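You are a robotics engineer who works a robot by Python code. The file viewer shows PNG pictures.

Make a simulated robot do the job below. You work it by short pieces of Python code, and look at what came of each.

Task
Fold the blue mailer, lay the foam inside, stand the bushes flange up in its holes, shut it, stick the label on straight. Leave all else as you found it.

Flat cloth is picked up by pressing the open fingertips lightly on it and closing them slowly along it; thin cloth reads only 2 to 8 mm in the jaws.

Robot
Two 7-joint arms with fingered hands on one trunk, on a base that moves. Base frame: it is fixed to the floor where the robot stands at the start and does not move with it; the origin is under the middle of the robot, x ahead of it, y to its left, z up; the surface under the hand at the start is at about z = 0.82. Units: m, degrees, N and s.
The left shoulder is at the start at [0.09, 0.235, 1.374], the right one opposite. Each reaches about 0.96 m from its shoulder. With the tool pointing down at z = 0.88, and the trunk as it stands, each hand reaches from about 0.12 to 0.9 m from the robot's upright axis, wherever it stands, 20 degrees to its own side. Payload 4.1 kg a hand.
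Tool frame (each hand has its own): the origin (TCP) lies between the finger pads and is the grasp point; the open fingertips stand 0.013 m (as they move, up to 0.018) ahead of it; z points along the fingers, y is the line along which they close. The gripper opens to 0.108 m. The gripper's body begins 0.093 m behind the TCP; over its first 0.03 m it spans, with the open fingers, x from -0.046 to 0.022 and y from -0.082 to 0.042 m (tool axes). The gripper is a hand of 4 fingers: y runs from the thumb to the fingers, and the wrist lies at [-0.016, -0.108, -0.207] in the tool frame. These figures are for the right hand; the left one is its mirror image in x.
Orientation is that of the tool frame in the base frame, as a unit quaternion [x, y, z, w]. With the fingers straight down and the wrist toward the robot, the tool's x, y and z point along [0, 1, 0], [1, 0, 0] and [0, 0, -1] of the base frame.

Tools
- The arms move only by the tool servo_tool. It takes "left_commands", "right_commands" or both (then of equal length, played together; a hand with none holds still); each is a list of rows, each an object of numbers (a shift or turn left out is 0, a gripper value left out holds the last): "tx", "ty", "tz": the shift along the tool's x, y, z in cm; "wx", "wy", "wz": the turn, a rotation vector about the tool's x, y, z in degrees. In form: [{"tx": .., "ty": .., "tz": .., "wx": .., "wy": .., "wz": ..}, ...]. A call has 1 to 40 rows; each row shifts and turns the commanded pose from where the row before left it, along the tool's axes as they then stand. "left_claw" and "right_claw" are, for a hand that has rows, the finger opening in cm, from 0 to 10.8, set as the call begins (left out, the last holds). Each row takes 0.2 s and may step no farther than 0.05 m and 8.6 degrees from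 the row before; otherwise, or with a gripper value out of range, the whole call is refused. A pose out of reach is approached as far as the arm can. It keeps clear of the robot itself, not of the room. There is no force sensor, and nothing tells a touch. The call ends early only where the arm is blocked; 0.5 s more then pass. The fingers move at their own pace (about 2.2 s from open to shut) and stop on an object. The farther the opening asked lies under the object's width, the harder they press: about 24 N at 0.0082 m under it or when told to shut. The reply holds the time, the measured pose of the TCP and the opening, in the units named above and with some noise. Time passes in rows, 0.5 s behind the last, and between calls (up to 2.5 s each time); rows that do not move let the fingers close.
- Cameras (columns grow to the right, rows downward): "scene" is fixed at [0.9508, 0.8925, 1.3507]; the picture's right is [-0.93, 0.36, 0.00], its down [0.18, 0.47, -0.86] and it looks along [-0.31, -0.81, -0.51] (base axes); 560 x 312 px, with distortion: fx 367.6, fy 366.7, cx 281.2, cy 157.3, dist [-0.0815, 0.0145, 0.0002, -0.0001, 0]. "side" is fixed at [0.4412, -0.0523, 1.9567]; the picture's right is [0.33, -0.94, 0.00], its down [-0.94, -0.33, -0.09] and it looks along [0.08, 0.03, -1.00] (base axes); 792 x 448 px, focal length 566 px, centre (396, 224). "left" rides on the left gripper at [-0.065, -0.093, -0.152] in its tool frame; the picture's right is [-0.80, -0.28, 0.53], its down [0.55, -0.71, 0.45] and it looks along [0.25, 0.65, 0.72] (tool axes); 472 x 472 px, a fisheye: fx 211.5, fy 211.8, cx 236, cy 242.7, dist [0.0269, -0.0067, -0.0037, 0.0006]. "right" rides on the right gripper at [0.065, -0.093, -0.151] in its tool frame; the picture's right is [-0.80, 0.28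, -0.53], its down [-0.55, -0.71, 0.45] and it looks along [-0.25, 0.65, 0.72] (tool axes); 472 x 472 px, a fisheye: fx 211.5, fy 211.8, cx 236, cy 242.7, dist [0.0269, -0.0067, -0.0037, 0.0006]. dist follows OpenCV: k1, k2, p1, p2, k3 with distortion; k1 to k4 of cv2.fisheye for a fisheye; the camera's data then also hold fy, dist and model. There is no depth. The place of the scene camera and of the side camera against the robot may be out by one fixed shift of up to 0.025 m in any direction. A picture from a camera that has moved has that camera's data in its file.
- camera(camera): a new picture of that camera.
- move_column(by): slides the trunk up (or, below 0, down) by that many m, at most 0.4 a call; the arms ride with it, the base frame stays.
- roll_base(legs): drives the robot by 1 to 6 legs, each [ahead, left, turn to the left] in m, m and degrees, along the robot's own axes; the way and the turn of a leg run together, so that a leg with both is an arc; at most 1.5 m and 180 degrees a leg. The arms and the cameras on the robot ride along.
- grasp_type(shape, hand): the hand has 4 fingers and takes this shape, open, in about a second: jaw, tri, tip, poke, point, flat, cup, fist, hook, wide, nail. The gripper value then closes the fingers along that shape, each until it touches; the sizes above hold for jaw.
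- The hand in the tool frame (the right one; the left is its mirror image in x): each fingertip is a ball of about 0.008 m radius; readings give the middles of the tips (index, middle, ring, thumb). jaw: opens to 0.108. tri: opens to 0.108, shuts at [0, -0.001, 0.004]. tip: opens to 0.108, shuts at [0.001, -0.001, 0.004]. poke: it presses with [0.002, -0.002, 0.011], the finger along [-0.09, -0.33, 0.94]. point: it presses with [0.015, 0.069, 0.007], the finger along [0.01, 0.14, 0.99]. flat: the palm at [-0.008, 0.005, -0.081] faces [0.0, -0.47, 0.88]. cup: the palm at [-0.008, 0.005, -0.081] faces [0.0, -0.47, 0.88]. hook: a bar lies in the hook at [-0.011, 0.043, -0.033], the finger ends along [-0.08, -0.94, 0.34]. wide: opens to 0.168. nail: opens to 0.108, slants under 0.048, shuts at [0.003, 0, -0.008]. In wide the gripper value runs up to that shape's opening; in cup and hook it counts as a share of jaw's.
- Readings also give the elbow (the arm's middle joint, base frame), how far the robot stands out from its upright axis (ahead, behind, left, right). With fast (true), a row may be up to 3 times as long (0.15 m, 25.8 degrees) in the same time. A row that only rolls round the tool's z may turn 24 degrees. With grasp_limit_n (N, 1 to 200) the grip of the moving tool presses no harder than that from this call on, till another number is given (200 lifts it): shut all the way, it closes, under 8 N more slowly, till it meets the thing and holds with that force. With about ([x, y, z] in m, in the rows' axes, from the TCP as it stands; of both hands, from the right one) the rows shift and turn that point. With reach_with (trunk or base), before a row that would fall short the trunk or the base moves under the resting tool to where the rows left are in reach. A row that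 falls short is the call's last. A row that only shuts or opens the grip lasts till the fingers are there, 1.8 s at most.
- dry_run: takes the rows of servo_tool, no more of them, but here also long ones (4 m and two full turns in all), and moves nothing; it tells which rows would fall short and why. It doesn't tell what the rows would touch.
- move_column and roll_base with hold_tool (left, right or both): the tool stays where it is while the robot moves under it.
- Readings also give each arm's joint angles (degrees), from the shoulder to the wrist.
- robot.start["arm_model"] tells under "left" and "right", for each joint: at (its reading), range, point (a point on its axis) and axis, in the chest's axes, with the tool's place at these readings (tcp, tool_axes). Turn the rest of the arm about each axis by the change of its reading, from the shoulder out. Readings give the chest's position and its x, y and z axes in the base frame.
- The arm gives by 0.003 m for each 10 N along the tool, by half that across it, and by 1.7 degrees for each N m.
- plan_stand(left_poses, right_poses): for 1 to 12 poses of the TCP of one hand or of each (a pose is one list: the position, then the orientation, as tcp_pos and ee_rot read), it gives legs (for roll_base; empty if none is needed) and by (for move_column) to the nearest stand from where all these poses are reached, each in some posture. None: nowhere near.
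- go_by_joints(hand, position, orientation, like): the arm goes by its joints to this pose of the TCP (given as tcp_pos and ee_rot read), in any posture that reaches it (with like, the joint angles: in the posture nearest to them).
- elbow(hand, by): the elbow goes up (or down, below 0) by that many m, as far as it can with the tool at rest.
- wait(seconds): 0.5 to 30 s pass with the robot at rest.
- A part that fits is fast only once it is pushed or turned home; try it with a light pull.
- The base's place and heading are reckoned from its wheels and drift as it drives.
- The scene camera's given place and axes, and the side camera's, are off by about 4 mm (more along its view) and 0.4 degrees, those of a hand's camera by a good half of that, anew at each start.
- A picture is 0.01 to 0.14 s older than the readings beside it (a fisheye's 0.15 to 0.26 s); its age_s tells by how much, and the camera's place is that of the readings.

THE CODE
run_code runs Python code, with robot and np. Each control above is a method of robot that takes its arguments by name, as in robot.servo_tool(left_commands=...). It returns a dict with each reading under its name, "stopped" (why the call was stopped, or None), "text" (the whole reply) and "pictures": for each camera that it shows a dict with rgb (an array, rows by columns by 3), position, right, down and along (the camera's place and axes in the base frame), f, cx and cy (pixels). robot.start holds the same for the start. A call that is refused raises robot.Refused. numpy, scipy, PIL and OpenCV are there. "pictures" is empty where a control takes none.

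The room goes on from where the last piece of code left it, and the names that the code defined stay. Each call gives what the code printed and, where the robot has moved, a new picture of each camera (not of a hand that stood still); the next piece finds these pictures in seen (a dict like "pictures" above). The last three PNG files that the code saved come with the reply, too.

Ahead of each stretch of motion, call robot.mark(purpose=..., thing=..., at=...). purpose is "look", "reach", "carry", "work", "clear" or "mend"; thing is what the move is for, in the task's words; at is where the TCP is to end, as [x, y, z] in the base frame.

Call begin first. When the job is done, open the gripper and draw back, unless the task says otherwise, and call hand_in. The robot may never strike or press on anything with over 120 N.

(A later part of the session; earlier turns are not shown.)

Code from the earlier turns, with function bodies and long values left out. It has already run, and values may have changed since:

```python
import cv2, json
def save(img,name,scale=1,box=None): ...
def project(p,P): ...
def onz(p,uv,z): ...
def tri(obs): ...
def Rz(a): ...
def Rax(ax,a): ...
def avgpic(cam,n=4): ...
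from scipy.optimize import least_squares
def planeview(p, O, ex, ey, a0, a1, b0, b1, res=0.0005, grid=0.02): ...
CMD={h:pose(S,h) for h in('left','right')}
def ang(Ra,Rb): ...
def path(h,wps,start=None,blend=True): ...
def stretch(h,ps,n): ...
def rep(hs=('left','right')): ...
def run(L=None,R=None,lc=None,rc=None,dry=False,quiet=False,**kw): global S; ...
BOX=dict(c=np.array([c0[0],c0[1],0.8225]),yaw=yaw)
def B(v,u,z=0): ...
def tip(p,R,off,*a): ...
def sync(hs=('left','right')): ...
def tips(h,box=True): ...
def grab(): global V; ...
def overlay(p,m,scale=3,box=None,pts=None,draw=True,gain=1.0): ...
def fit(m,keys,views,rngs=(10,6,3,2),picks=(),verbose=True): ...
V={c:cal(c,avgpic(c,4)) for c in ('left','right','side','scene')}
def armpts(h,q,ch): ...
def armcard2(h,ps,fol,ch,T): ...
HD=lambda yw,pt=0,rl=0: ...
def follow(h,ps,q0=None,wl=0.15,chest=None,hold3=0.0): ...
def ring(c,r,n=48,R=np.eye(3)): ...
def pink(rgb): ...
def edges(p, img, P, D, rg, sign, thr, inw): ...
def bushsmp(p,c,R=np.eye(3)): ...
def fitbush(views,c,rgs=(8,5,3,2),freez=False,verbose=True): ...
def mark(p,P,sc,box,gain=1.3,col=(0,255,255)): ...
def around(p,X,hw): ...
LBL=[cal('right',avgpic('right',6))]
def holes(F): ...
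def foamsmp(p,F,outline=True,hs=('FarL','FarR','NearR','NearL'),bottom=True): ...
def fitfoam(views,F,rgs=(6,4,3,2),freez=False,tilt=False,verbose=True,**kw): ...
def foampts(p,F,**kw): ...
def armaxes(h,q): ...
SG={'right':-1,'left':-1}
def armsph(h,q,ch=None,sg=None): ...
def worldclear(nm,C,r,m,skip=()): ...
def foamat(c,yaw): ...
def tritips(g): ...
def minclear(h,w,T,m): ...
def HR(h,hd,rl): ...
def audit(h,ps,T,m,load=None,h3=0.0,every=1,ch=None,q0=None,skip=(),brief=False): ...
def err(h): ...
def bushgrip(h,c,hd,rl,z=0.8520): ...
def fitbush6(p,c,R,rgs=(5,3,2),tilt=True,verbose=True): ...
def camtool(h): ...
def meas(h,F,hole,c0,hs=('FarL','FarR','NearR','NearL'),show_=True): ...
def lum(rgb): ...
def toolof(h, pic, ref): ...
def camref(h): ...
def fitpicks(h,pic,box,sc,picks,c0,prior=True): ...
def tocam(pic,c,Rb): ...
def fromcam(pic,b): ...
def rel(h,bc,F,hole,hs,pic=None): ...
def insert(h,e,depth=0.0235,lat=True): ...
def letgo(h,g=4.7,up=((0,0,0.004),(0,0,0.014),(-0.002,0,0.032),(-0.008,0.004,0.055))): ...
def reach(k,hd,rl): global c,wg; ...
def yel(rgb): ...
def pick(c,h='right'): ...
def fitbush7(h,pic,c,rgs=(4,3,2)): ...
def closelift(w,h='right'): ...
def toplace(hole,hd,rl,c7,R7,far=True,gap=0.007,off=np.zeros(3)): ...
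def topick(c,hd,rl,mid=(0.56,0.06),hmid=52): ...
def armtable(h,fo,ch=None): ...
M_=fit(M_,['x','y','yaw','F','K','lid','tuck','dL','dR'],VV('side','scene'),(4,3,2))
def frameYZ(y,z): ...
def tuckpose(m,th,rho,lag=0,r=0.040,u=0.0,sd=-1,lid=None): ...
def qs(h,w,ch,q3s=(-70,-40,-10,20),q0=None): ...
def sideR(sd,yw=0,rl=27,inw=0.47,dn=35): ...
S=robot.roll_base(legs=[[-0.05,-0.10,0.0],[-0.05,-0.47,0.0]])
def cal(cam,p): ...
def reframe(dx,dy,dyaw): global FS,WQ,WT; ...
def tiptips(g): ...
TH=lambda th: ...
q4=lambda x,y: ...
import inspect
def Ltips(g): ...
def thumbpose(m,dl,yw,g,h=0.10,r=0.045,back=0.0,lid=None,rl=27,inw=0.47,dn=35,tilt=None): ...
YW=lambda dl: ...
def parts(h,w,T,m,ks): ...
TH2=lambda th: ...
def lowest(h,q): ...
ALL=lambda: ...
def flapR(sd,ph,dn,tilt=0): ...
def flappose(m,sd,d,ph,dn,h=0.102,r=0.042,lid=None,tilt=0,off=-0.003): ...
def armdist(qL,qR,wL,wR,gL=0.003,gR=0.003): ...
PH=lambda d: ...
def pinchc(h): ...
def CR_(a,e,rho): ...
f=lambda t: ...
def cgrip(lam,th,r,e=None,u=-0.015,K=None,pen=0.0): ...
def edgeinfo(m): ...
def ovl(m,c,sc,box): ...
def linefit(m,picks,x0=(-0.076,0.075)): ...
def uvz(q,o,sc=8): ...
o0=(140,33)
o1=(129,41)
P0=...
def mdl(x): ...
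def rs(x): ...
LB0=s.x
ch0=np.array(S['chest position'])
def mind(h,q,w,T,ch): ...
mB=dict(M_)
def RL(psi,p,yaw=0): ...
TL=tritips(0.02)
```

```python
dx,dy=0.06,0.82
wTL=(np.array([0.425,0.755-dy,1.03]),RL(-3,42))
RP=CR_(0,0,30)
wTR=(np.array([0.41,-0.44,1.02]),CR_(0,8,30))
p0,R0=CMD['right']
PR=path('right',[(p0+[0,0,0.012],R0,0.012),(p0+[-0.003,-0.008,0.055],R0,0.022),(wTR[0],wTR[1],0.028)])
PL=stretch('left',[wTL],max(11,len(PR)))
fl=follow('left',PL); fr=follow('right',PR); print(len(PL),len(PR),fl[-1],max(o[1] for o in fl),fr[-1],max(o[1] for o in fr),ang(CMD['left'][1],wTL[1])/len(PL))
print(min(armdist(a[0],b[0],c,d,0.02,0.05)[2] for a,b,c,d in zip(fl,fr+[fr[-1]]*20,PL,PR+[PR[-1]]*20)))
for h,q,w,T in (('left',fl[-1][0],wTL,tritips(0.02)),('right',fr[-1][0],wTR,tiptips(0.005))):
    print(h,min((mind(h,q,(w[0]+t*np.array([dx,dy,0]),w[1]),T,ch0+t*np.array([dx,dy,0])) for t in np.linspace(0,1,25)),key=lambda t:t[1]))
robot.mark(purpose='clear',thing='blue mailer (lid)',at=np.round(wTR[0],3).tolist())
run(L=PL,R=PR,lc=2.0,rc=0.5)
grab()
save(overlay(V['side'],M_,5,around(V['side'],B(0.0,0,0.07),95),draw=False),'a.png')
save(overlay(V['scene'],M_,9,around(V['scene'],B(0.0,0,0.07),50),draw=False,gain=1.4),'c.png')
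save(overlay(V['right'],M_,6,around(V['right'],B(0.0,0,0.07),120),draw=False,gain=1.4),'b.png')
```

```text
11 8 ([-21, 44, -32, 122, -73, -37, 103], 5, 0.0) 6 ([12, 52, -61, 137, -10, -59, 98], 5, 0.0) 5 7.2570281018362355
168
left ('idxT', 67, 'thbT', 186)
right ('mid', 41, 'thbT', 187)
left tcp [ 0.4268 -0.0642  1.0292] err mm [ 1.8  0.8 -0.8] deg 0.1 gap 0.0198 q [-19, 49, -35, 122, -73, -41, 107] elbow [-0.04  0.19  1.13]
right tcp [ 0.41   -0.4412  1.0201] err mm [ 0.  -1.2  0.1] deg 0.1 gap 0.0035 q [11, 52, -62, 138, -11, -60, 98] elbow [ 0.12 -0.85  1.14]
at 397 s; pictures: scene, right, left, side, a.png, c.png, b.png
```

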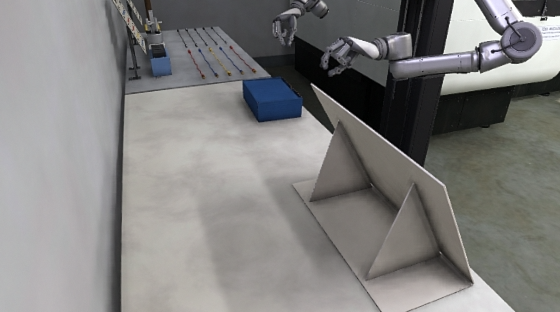

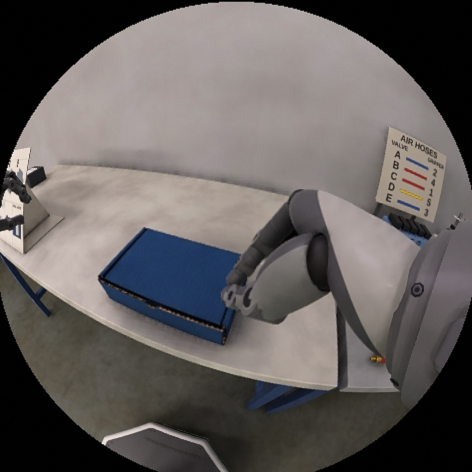

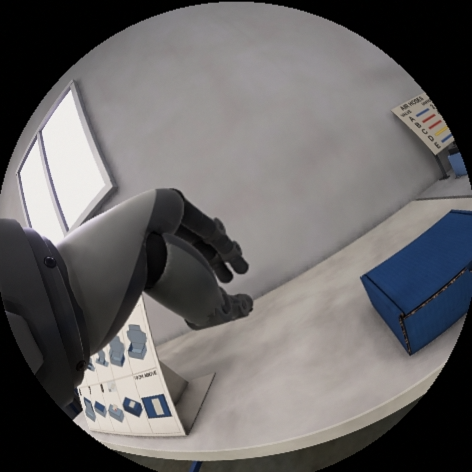

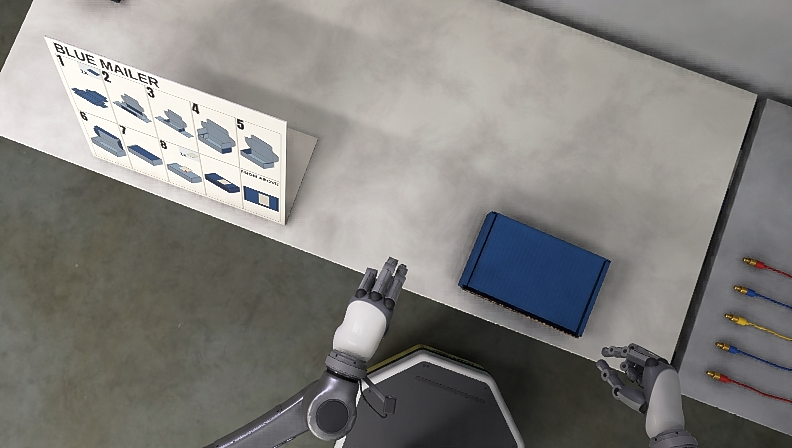

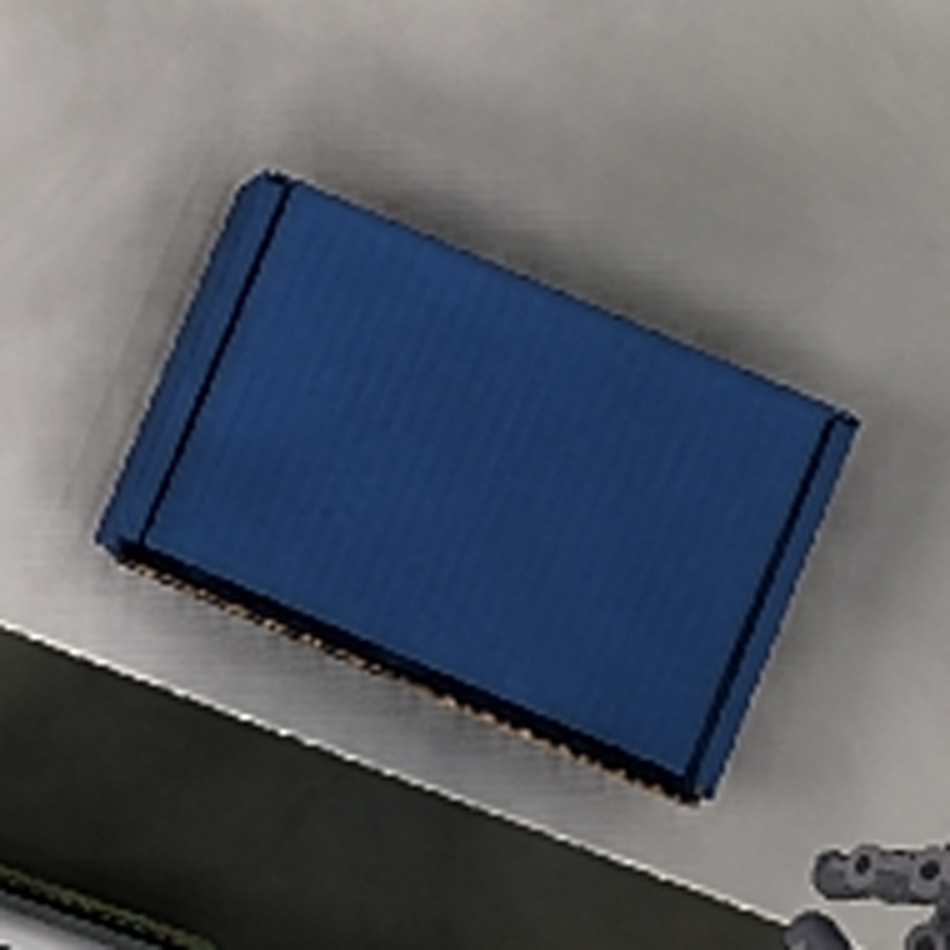

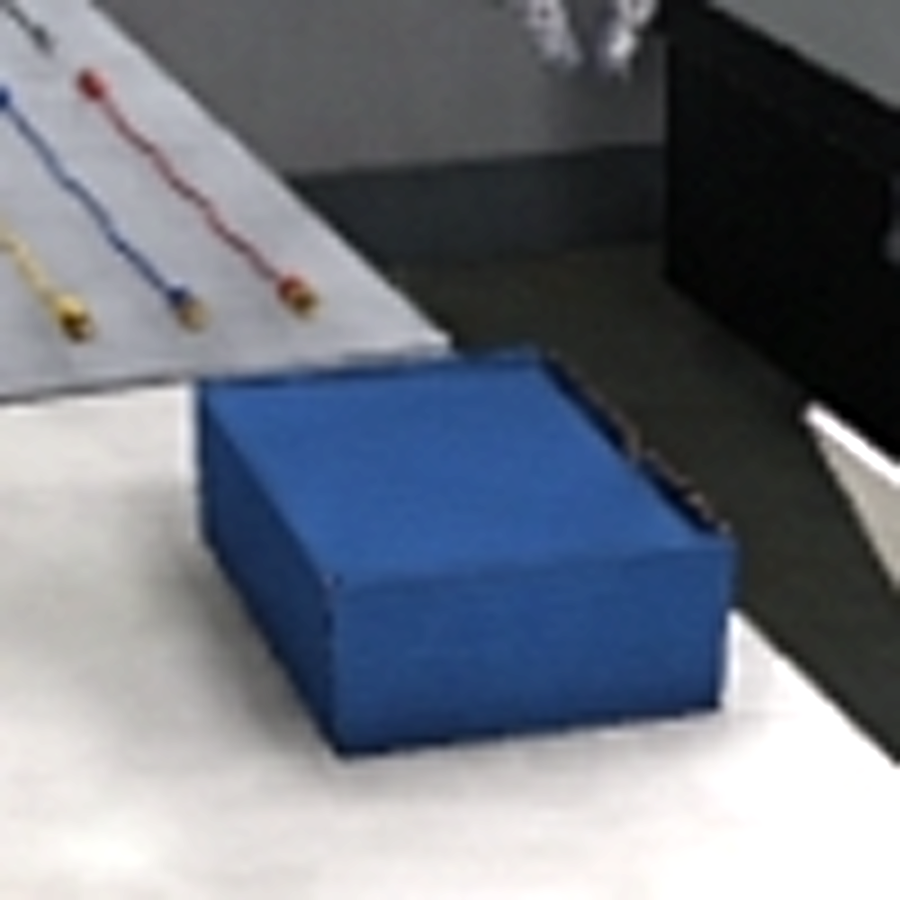

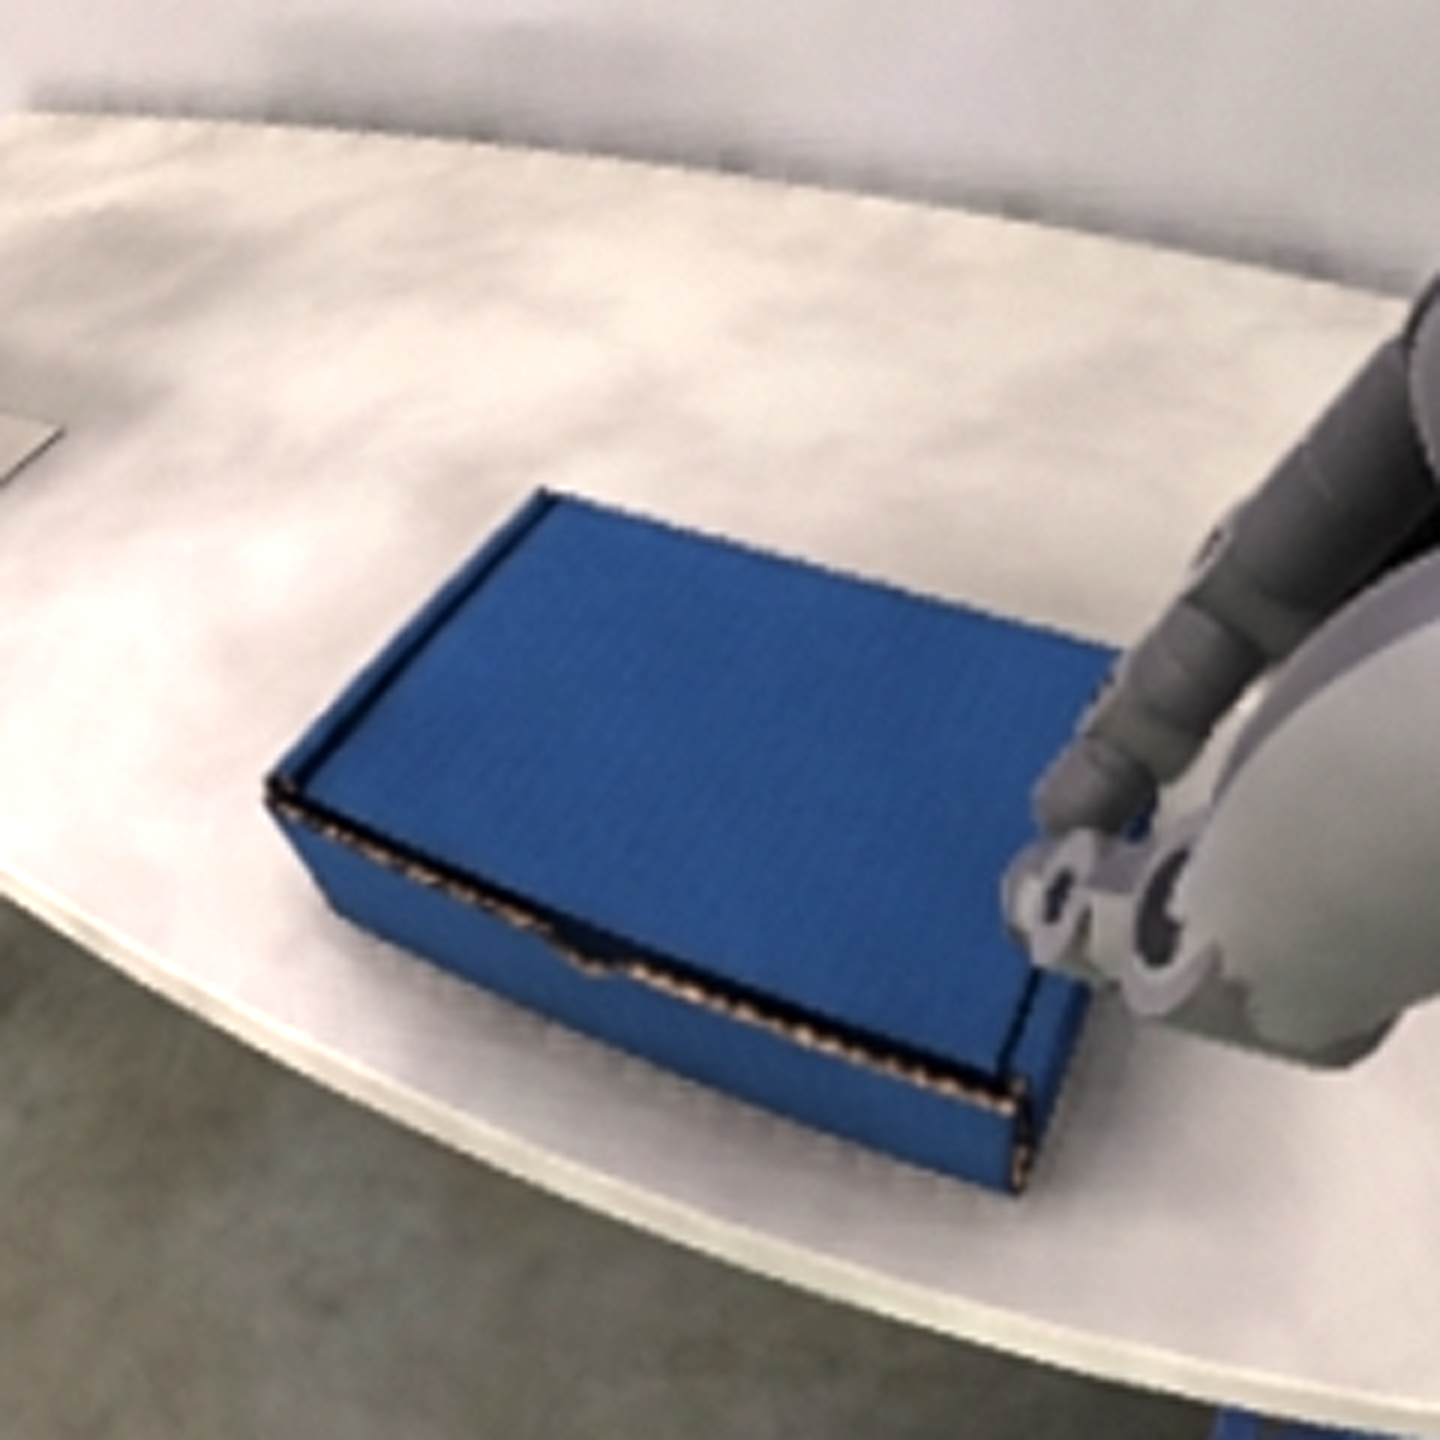

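```python
SIDE0=avgpic('side',8); SCENE0=avgpic('scene',6)
mB=fit(dict(M_),['x','y','yaw','K'],ALL(),rngs=(4,3,2))
print('card top right',tri([(V['side'],np.array([286.5,121.5])),(V['scene'],np.array([311.5,83.5]))]))
print('card top left',tri([(V['side'],np.array([44.5,36.5])),(V['scene'],np.array([444.5,186.]))]))
print('card bottom right',onz(V['side'],np.array([285,224.5]),0.821),'left',onz(V['side'],np.array([93,156.]),0.821),onz(V['scene'],np.array([473,283.]),0.821))
print('block corner',onz(V['side'],np.array([119.5,2.5]),0.821))
dx,dy=0.04,0.84
for h,T in (('left',tritips(0.02)),('right',tiptips(0.005))):
    w=CMD[h]; print(h,min((mind(h,S[h+'_joint angles'],(w[0]+t*np.array([dx,dy,0]),w[1]),T,ch0+t*np.array([dx,dy,0])) for t in np.linspace(0,1,25)),key=lambda t:t[1]))
ch=ch0+[dx,dy,0]
P2=path('left',[(np.array([0.66,0.755,0.935]),RL(-3,36)),(np.array([0.764,0.745,0.896]),RL(-3,34))],start=(CMD['left'][0]+[dx,dy,0],CMD['left'][1])); f2=follow('left',P2,chest=ch)
md=[mind('left',o[0],w,TL,ch) for o,w in zip(f2,P2)]; print(f2[-1],min(md,key=lambda t:t[1])[:2],min(md,key=lambda t:t[3])[2:])
```

```text
{'x': 0.52, 'y': -0.3184, 'yaw': -3.8, 'K': 88.9} n [153, 184, 263, 291] med 0.74
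card top right (array([0.60406441, 0.1742087 , 1.08675269]), [0.0013777709270556108, 0.0013777709270555933])
card top left (array([0.61053088, 0.59164864, 1.08646224]), [0.0008677309363105892, 0.0008677309363106447])
card bottom right [0.454733   0.17635561 0.821     ] left [0.46067359 0.5987325  0.821     ] [0.45423698 0.58960479 0.821     ]
block corner [0.78526529 0.6664969  0.821     ]
left ('midT', 82, 'thbT', 186)
right ('mid', 59, 'thbT', 187)
([27, 29, -50, 51, -101, -40, 157], 11, 0.1) ('wr', 42) ('wrist', 43)
at 397 s; pictures: none, as the robot has not moved
```

```python
M_.update({k:mB[k] for k in ('x','y','yaw')}); BOX['c'][:2]=[M_['x'],M_['y']]; BOX['yaw']=M_['yaw']
robot.mark(purpose='reach',thing='label',at=np.round(CMD['left'][0]+[dx,dy,0],3).tolist())
S=robot.roll_base(legs=[[0.028,0.84,0]]); print(S['robot x, y, heading'],S.get('stopped')); sync(); rep()
grab()
save(np.hstack([overlay(V['left'],M_,2,draw=False,pts=list(mdl(LB0).values())),overlay(V['right'],M_,2,draw=False,pts=[np.array(p) for p in ([0.604,0.174,1.087],[0.6105,0.592,1.087],[0.455,0.176,0.821],[0.458,0.594,0.821])])]),'b.png')
save(overlay(V['side'],M_,2,draw=False,pts=list(tips('left',False))+list(tips('right',False))),'a.png')
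```

```text
[0.0131, 0.5285, -1.8] None
left tcp [0.473  0.783  1.0306] err mm [0. 0. 0.] deg 0.0 gap 0.0198 q [-19, 49, -35, 122, -73, -41, 107] elbow [0.   1.04 1.13]
right tcp [0.4511 0.4053 1.0205] err mm [0. 0. 0.] deg 0.0 gap 0.0035 q [11, 52, -62, 138, -11, -60, 98] elbow [0.16 0.   1.14]
at 401 s; pictures: scene, right, left, side, b.png, a.png
```

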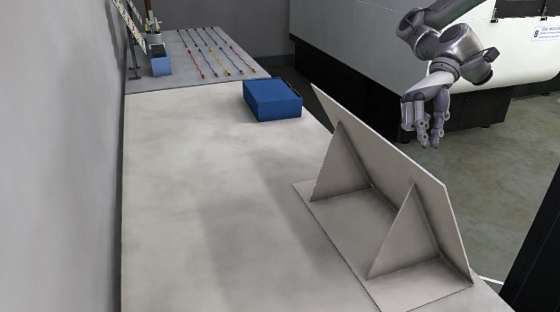

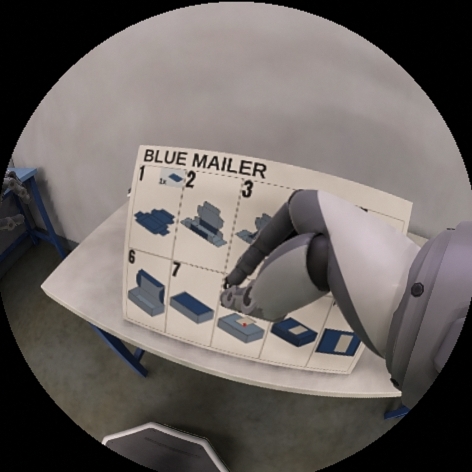

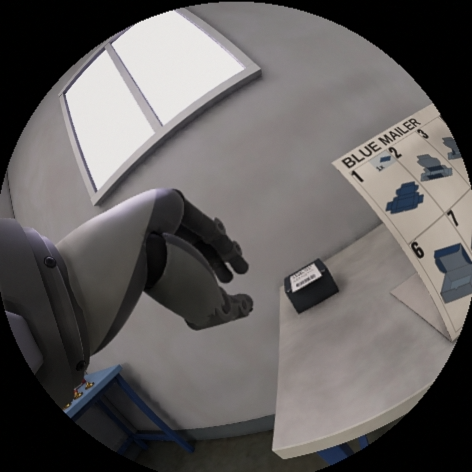

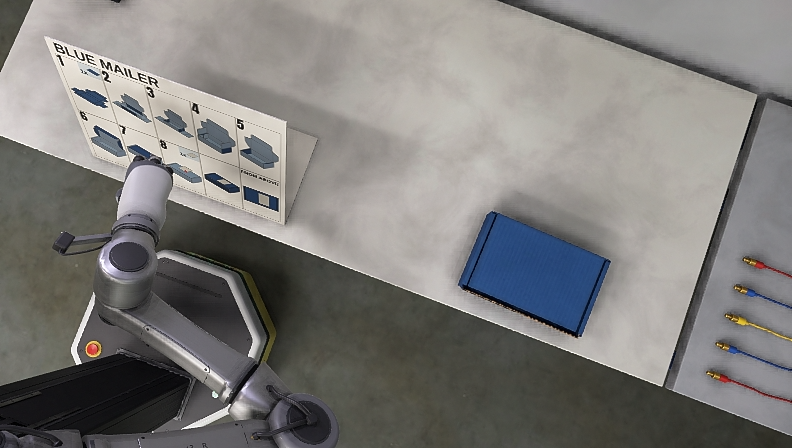

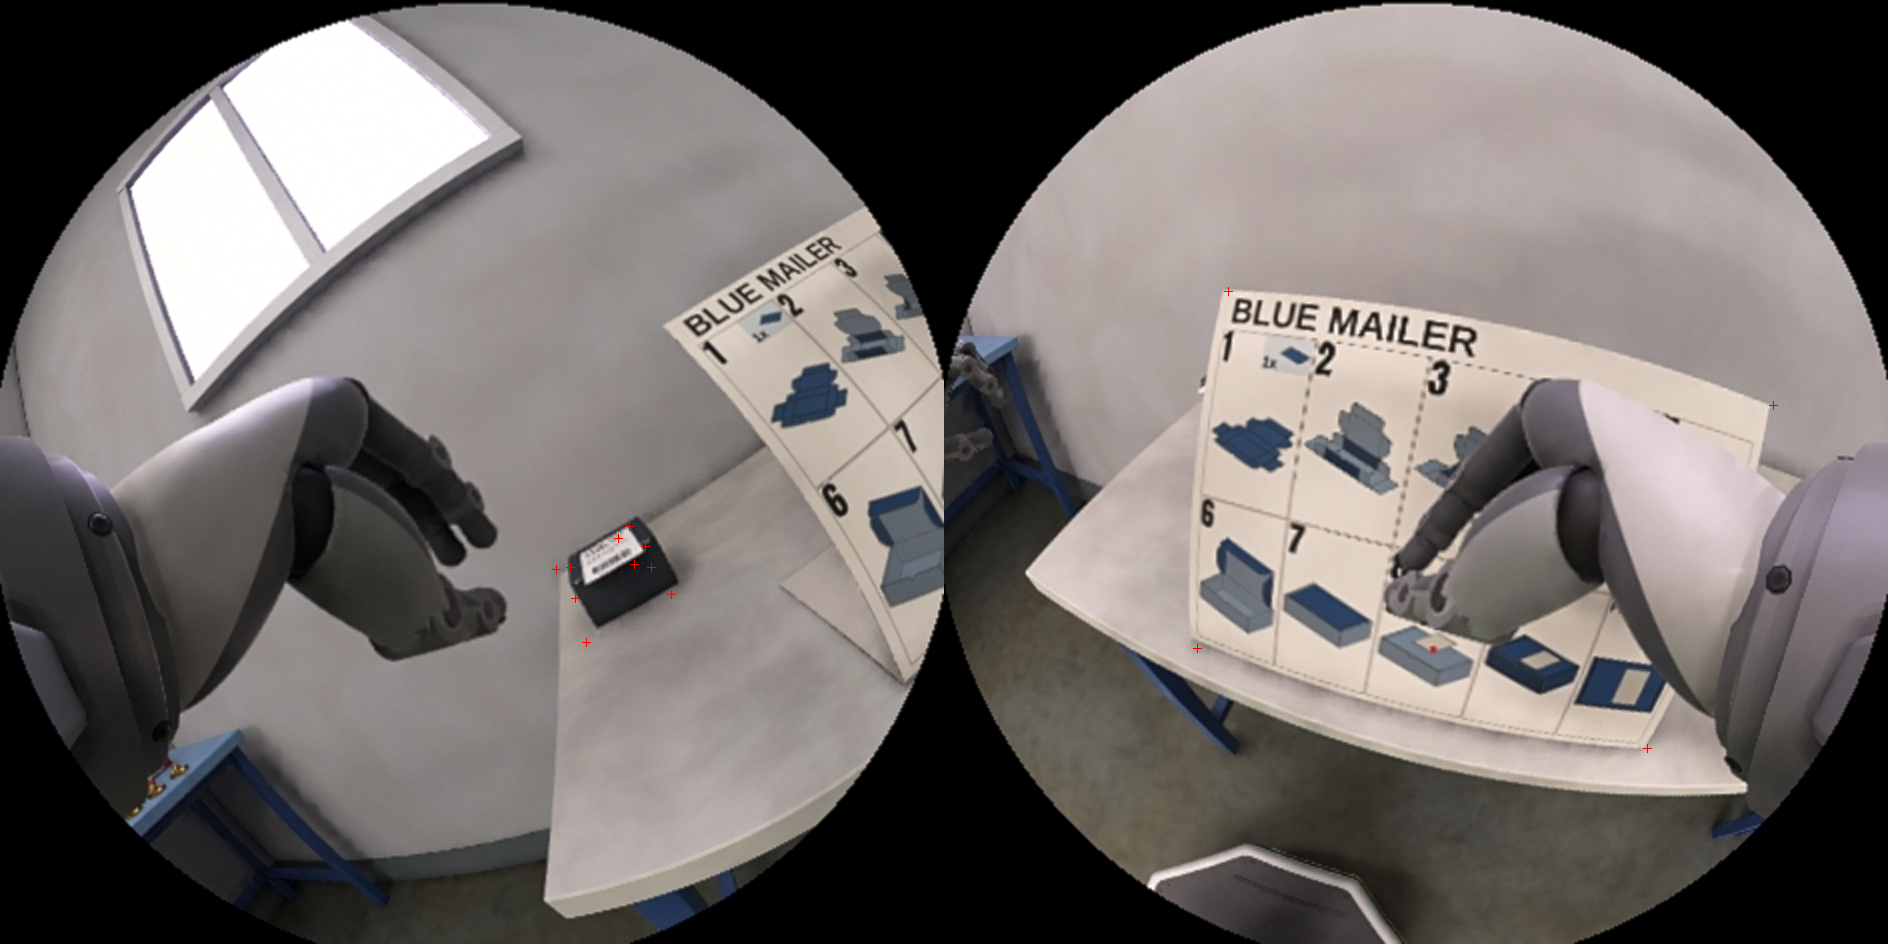

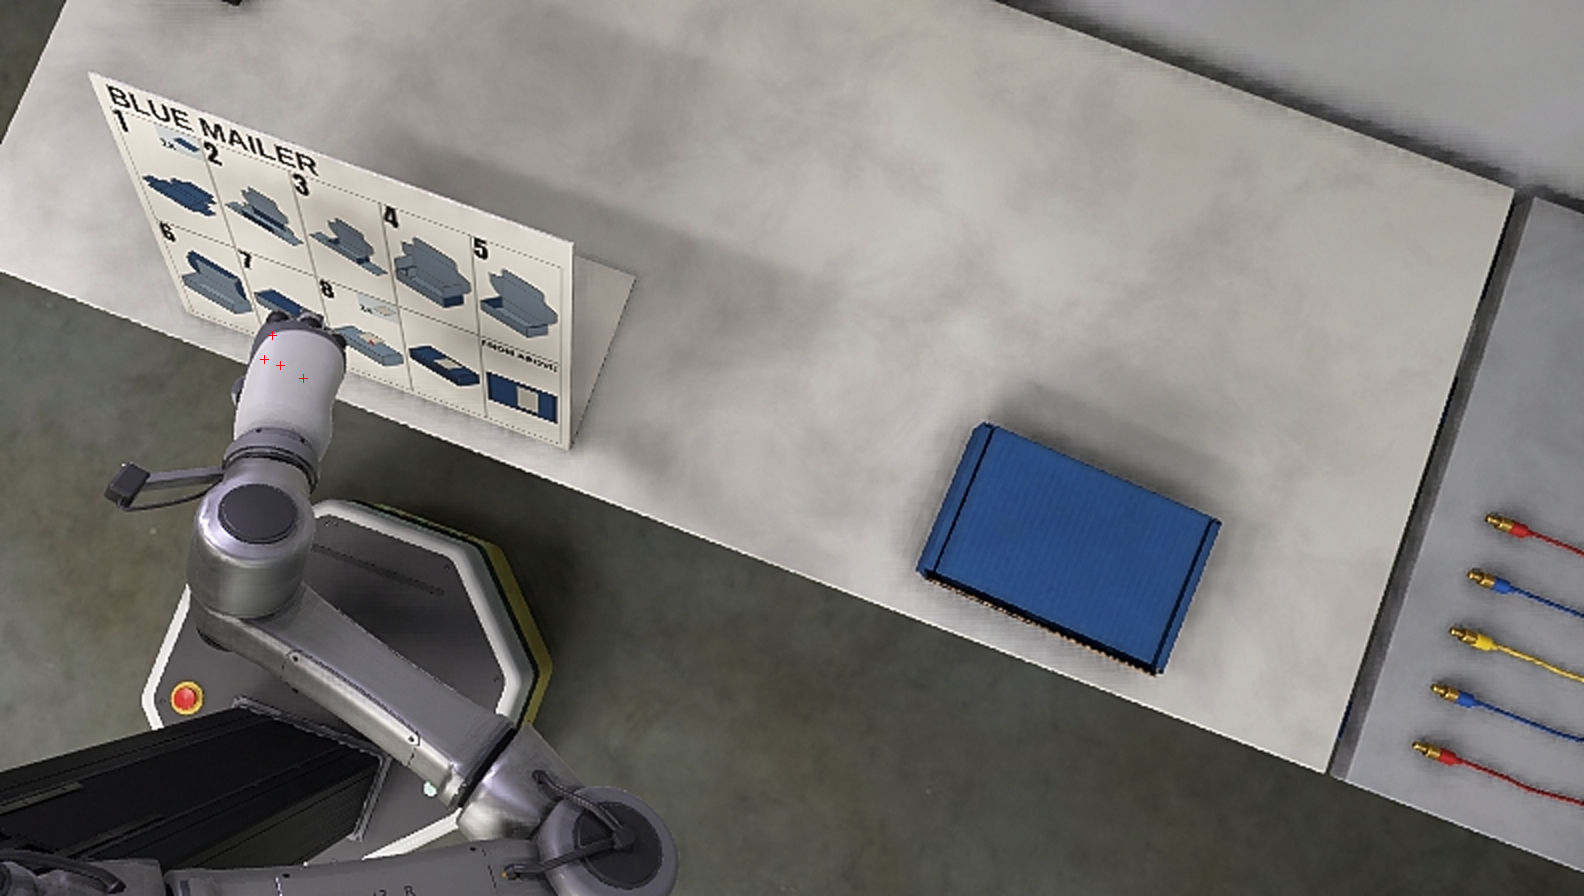

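```python
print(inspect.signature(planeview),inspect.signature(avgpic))
LV=[avgpic('left',6)]; RC_=avgpic('right',6)
bx=(275,250,350,325); save(overlay(LV[0],M_,14,bx,draw=False,gain=1.4),'a.png')
# rectify the card
a=np.array([0.458,0.594,0.821]); e1=np.array([0.455,0.176,0.821])-a; e2=np.array([0.6105,0.592,1.087])-a
def rect(p,a,e1,e2,s0,s1,t0,t1,px):
    n1=np.linalg.norm(e1); n2=np.linalg.norm(e2); s=np.arange(s0,s1,px); t=np.arange(t1,t0,-px); G=a+s[None,:,None]*e1/n1+t[:,None,None]*e2/n2
    uv=project(p,G.reshape(-1,3)).reshape(len(t),len(s),2).astype(np.float32); return cv2.remap(np.ascontiguousarray(p['rgb']),uv[...,0],uv[...,1],cv2.INTER_CUBIC)
A=rect(RC_,a,e1,e2,0.15,0.44,0,0.13,0.0002); B_=rect(SIDE0,a,e1,e2,0.15,0.44,0,0.13,0.0002)
save(np.vstack([A,B_]),'b.png')
```

```text
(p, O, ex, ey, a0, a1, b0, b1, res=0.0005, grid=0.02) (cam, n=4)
at 401 s; pictures: a.png, b.png
```

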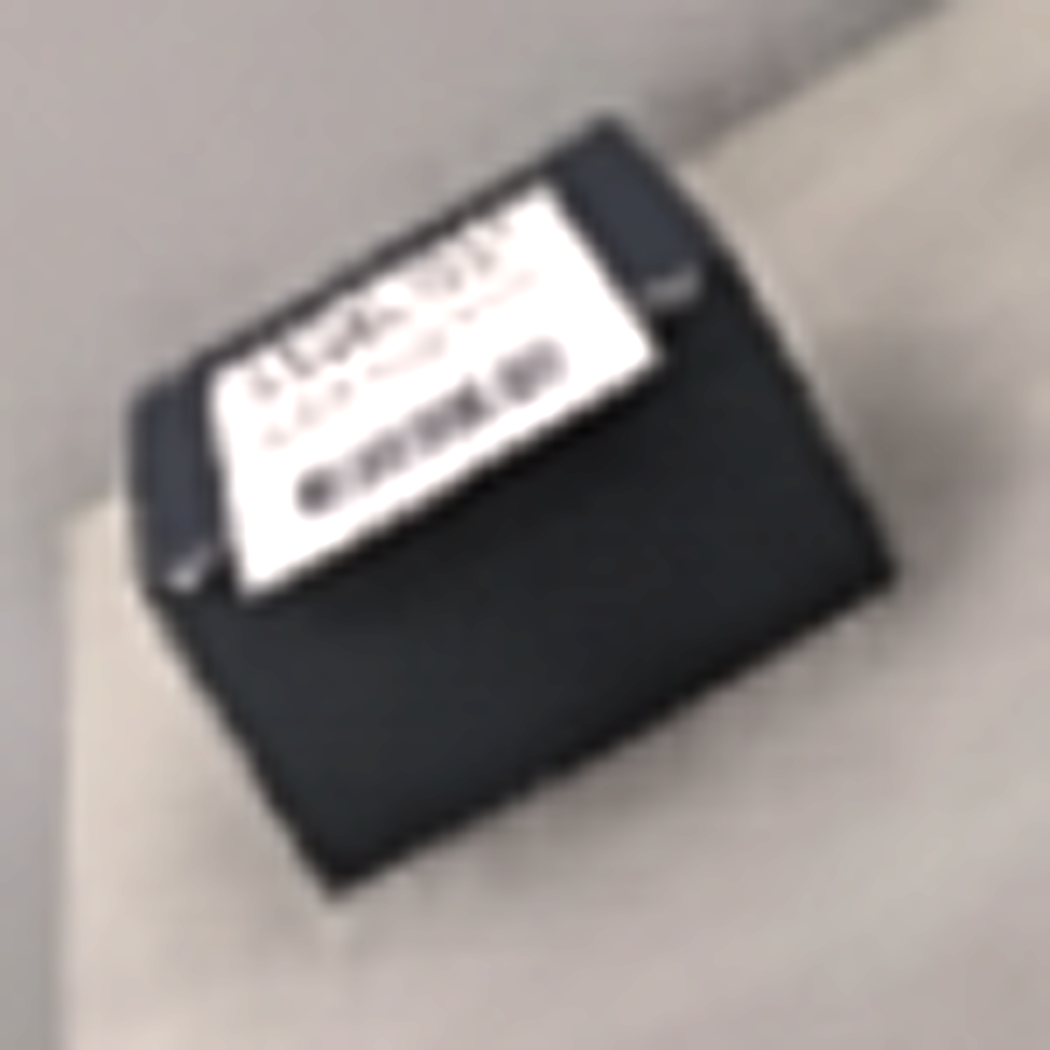

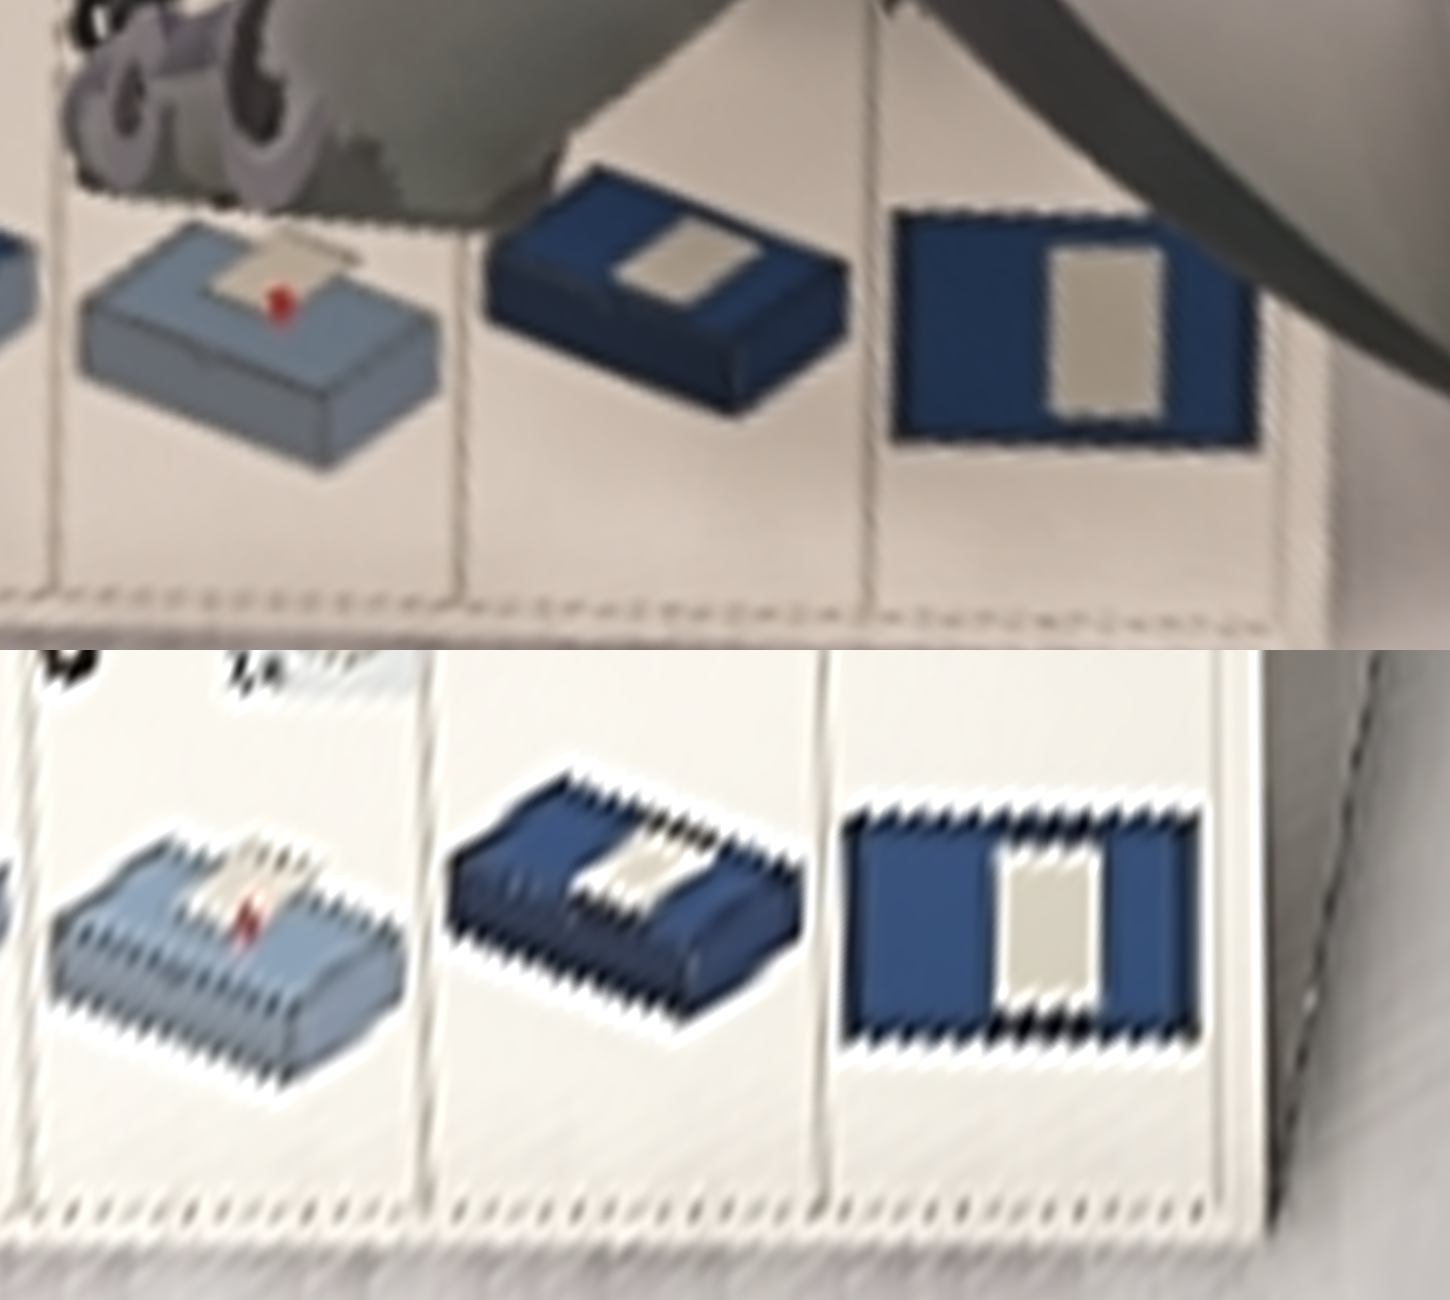

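```python
def mdl(x):
    cx,cy,yw,L,W,H,lx0,lx1,ly,lw,lz=x[:11]; R=Rz(yw); o=np.array([cx,cy,0.821+(x[11] if len(x)>11 else 0)]); f=lambda a,b,c:o+R@np.array([a,b,c])
    return {'bf':f(0,0,0),'bb':f(L,0,0),'tb':f(L,0,H),'tf':f(0,0,H),'tfl':f(0,W,H),'tbl':f(L,W,H),'bfl':f(0,W,0),'Lfr':f(lx0,W/2+ly-lw/2,H+lz),'Lfl':f(lx0,W/2+ly+lw/2,H+lz),'Lbr':f(lx1,W/2+ly-lw/2,H+0.001),'Lbl':f(lx1,W/2+ly+lw/2,H+0.001)}
PK=[(LV[0],{k:uvz(v,(275,250),14) for k,v in {'bf':(900,580),'bfl':(335,900),'tf':(735,255),'tfl':(145,590),'tb':(610,110),'tbl':(125,400),'Lfr':(660,355),'Lfl':(245,595),'Lbr':(545,185),'Lbl':(208,378)}.items()})]
OLD=[(LBL[0],{k:uvz(P0[k],o0) for k in P0}),(LBL[1],{k:uvz(np.array(P1_[k])-[880,0],o1) for k in P0})] if 'P1_' in globals() else None
P1_={'bf':(1208,583),'bb':(1530,692),'tb':(1645,510),'tf':(1305,385),'tbl':(1592,362),'bfl':(1210,425),'Lfr':(1196,315),'Lfl':(1207,230),'Lbr':(1563,440),'Lbl':(1538,347)}
OLD=[(LBL[0],{k:uvz(P0[k],o0) for k in P0}),(LBL[1],{k:uvz(np.array(P1_[k])-[880,0],o1) for k in P0})]
def fitlabel(PK,x0):
    def rs(x):
        M=mdl(x[:12]); y=x[:12].copy(); y[:3]=x[12:15]; y[11]=0; Mo=mdl(y); o=[]
        for p,d in PK:
            for k,v in d.items(): o+=list(project(p,M[k][None])[0]-v)
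        for p,d in OLD:
            for k,v in d.items(): o+=list(0.7*(project(p,Mo[k][None])[0]-v))
        return np.array(o+[x[11]*300])
    s=least_squares(rs,x0); print(np.round(s.x,4).tolist(),np.round(np.abs(s.fun).max(),1)); M=mdl(s.x[:12]); print({k:np.round(M[k],4).tolist() for k in('Lfr','Lfl','Lbr','Lbl','tf')}); return s.x
LB=fitlabel(PK,np.r_[LB0,0,LB0[:3]])
```

```text
[0.7919, 0.6721, -2.375, 0.1092, 0.1191, 0.0725, -0.0329, 0.0833, 0.0006, 0.0786, 0.0007, 0.0016, 0.7765, 0.6865, -0.5977] 0.9
{'Lfr': [0.7599, 0.6943, 0.8958], 'Lfl': [0.7632, 0.7728, 0.8958], 'Lbr': [0.876, 0.6895, 0.8961], 'Lbl': [0.8793, 0.768, 0.8961], 'tf': [0.7919, 0.6721, 0.8951]}
at 401 s; pictures: none, as the robot has not moved
```

```python
def lab(x):
    M=mdl(x[:12]); return (M['Lfr']+M['Lfl'])/2,x[2]
e0,ly=lab(LB)
RG=RL(-2,31,ly)
PC=np.array([0,-0.001,0.0035])
wG=tip(e0+Rz(ly)@[0.0135,0,0],RG,PC)
wPre=(wG[0]+Rz(ly)@[-0.075,0,0.008],RG)
PL=path('left',[(np.array([0.60,0.752,0.945]),RL(-2,35,ly),0.035),(wPre[0],RG,0.025)])
ch=np.array(S['chest position']); fo=follow('left',PL+[wG])
for w,o in zip(PL+[wG],fo): print(np.round(w[0],3),o,mind('left',o[0],w,tritips(0.018),ch))
d=run(L=PL+[wG],dry=True)
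```

```text
[0.501 0.776 1.012] ([-14, 45, -36, 116, -76, -39, 110], 6, 0.0) ('idxT', 161, 'thbT', 169)
[0.528 0.77  0.993] ([-10, 43, -37, 109, -80, -38, 115], 7, 0.0) ('idxT', 149, 'thbT', 150)
[0.556 0.763 0.975] ([-6, 41, -38, 103, -85, -38, 120], 7, 0.0) ('idxT', 141, 'thbT', 131)
[0.583 0.756 0.956] ([-2, 39, -40, 95, -89, -39, 127], 7, 0.0) ('idx', 134, 'thbT', 112)
[0.609 0.751 0.942] ([3, 38, -41, 89, -93, -40, 132], 7, 0.0) ('cam', 112, 'thbT', 97)
[0.631 0.747 0.933] ([6, 37, -43, 84, -95, -40, 136], 5, 0.0) ('cam', 92, 'wrist', 81)
[0.653 0.743 0.924] ([10, 36, -44, 78, -97, -41, 140], 5, 0.0) ('cam', 76, 'wrist', 66)
[0.675 0.74  0.915] ([13, 34, -46, 73, -99, -43, 144], 6, 0.0) ('cam', 64, 'wrist', 54)
[0.698 0.736 0.906] ([17, 33, -48, 66, -101, -44, 148], 6, 0.0) ('cam', 59, 'wrist', 41)
[0.773 0.733 0.898] ([28, 28, -51, 49, -103, -44, 159], 18, 0.1) ('wr', 40, 'wrist', 33)
every row is in reach
left fingertips at the last pose, as now bent (base frame): [[0.784, 0.724, 0.91], [0.785, 0.742, 0.911], [0.719, 0.765, 0.923], [0.766, 0.735, 0.881]]
at 401 s; pictures: scene, side
```

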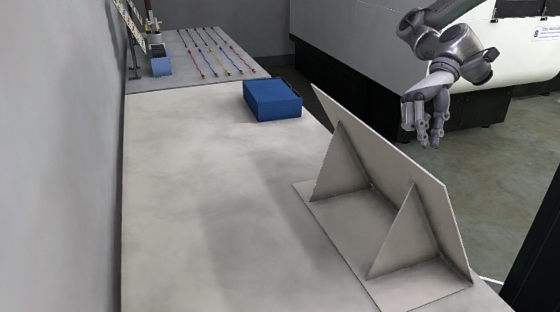

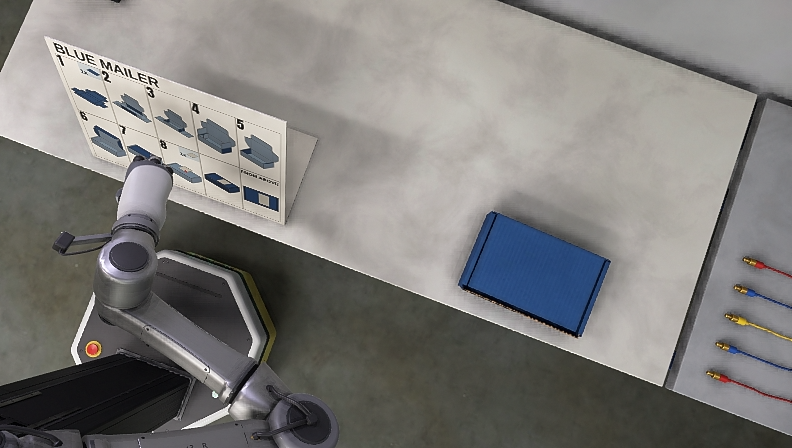

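```python
wG=tip(e0+Rz(ly)@[0.018,0,0],RG,PC)
wPre=(wG[0]+Rz(ly)@[-0.07,0,0.010],RG)
PL=path('left',[(np.array([0.60,0.752,0.945]),RL(-2,35,ly),0.035),(wPre[0],RG,0.025)])
robot.mark(purpose='reach',thing='label',at=np.round(wG[0],3).tolist())
run(L=PL)
LV.append(avgpic('left',6)); grab()
bx=around(LV[1],e0+[0.03,0,-0.02],75); print(bx)
save(overlay(LV[1],M_,9,bx,draw=False,gain=1.4,pts=list(mdl(LB[:12]).values())),'a.png')
```

```text
left tcp [0.7085 0.7351 0.908 ] err mm [ 1.4 -0.9 -0.4] deg 0.1 gap 0.0198 q [16, 32, -44, 66, -104, -42, 150] elbow [0.23 0.94 1.07]
(194, 221, 344, 371)
at 404 s; pictures: scene, left, side, a.png
```

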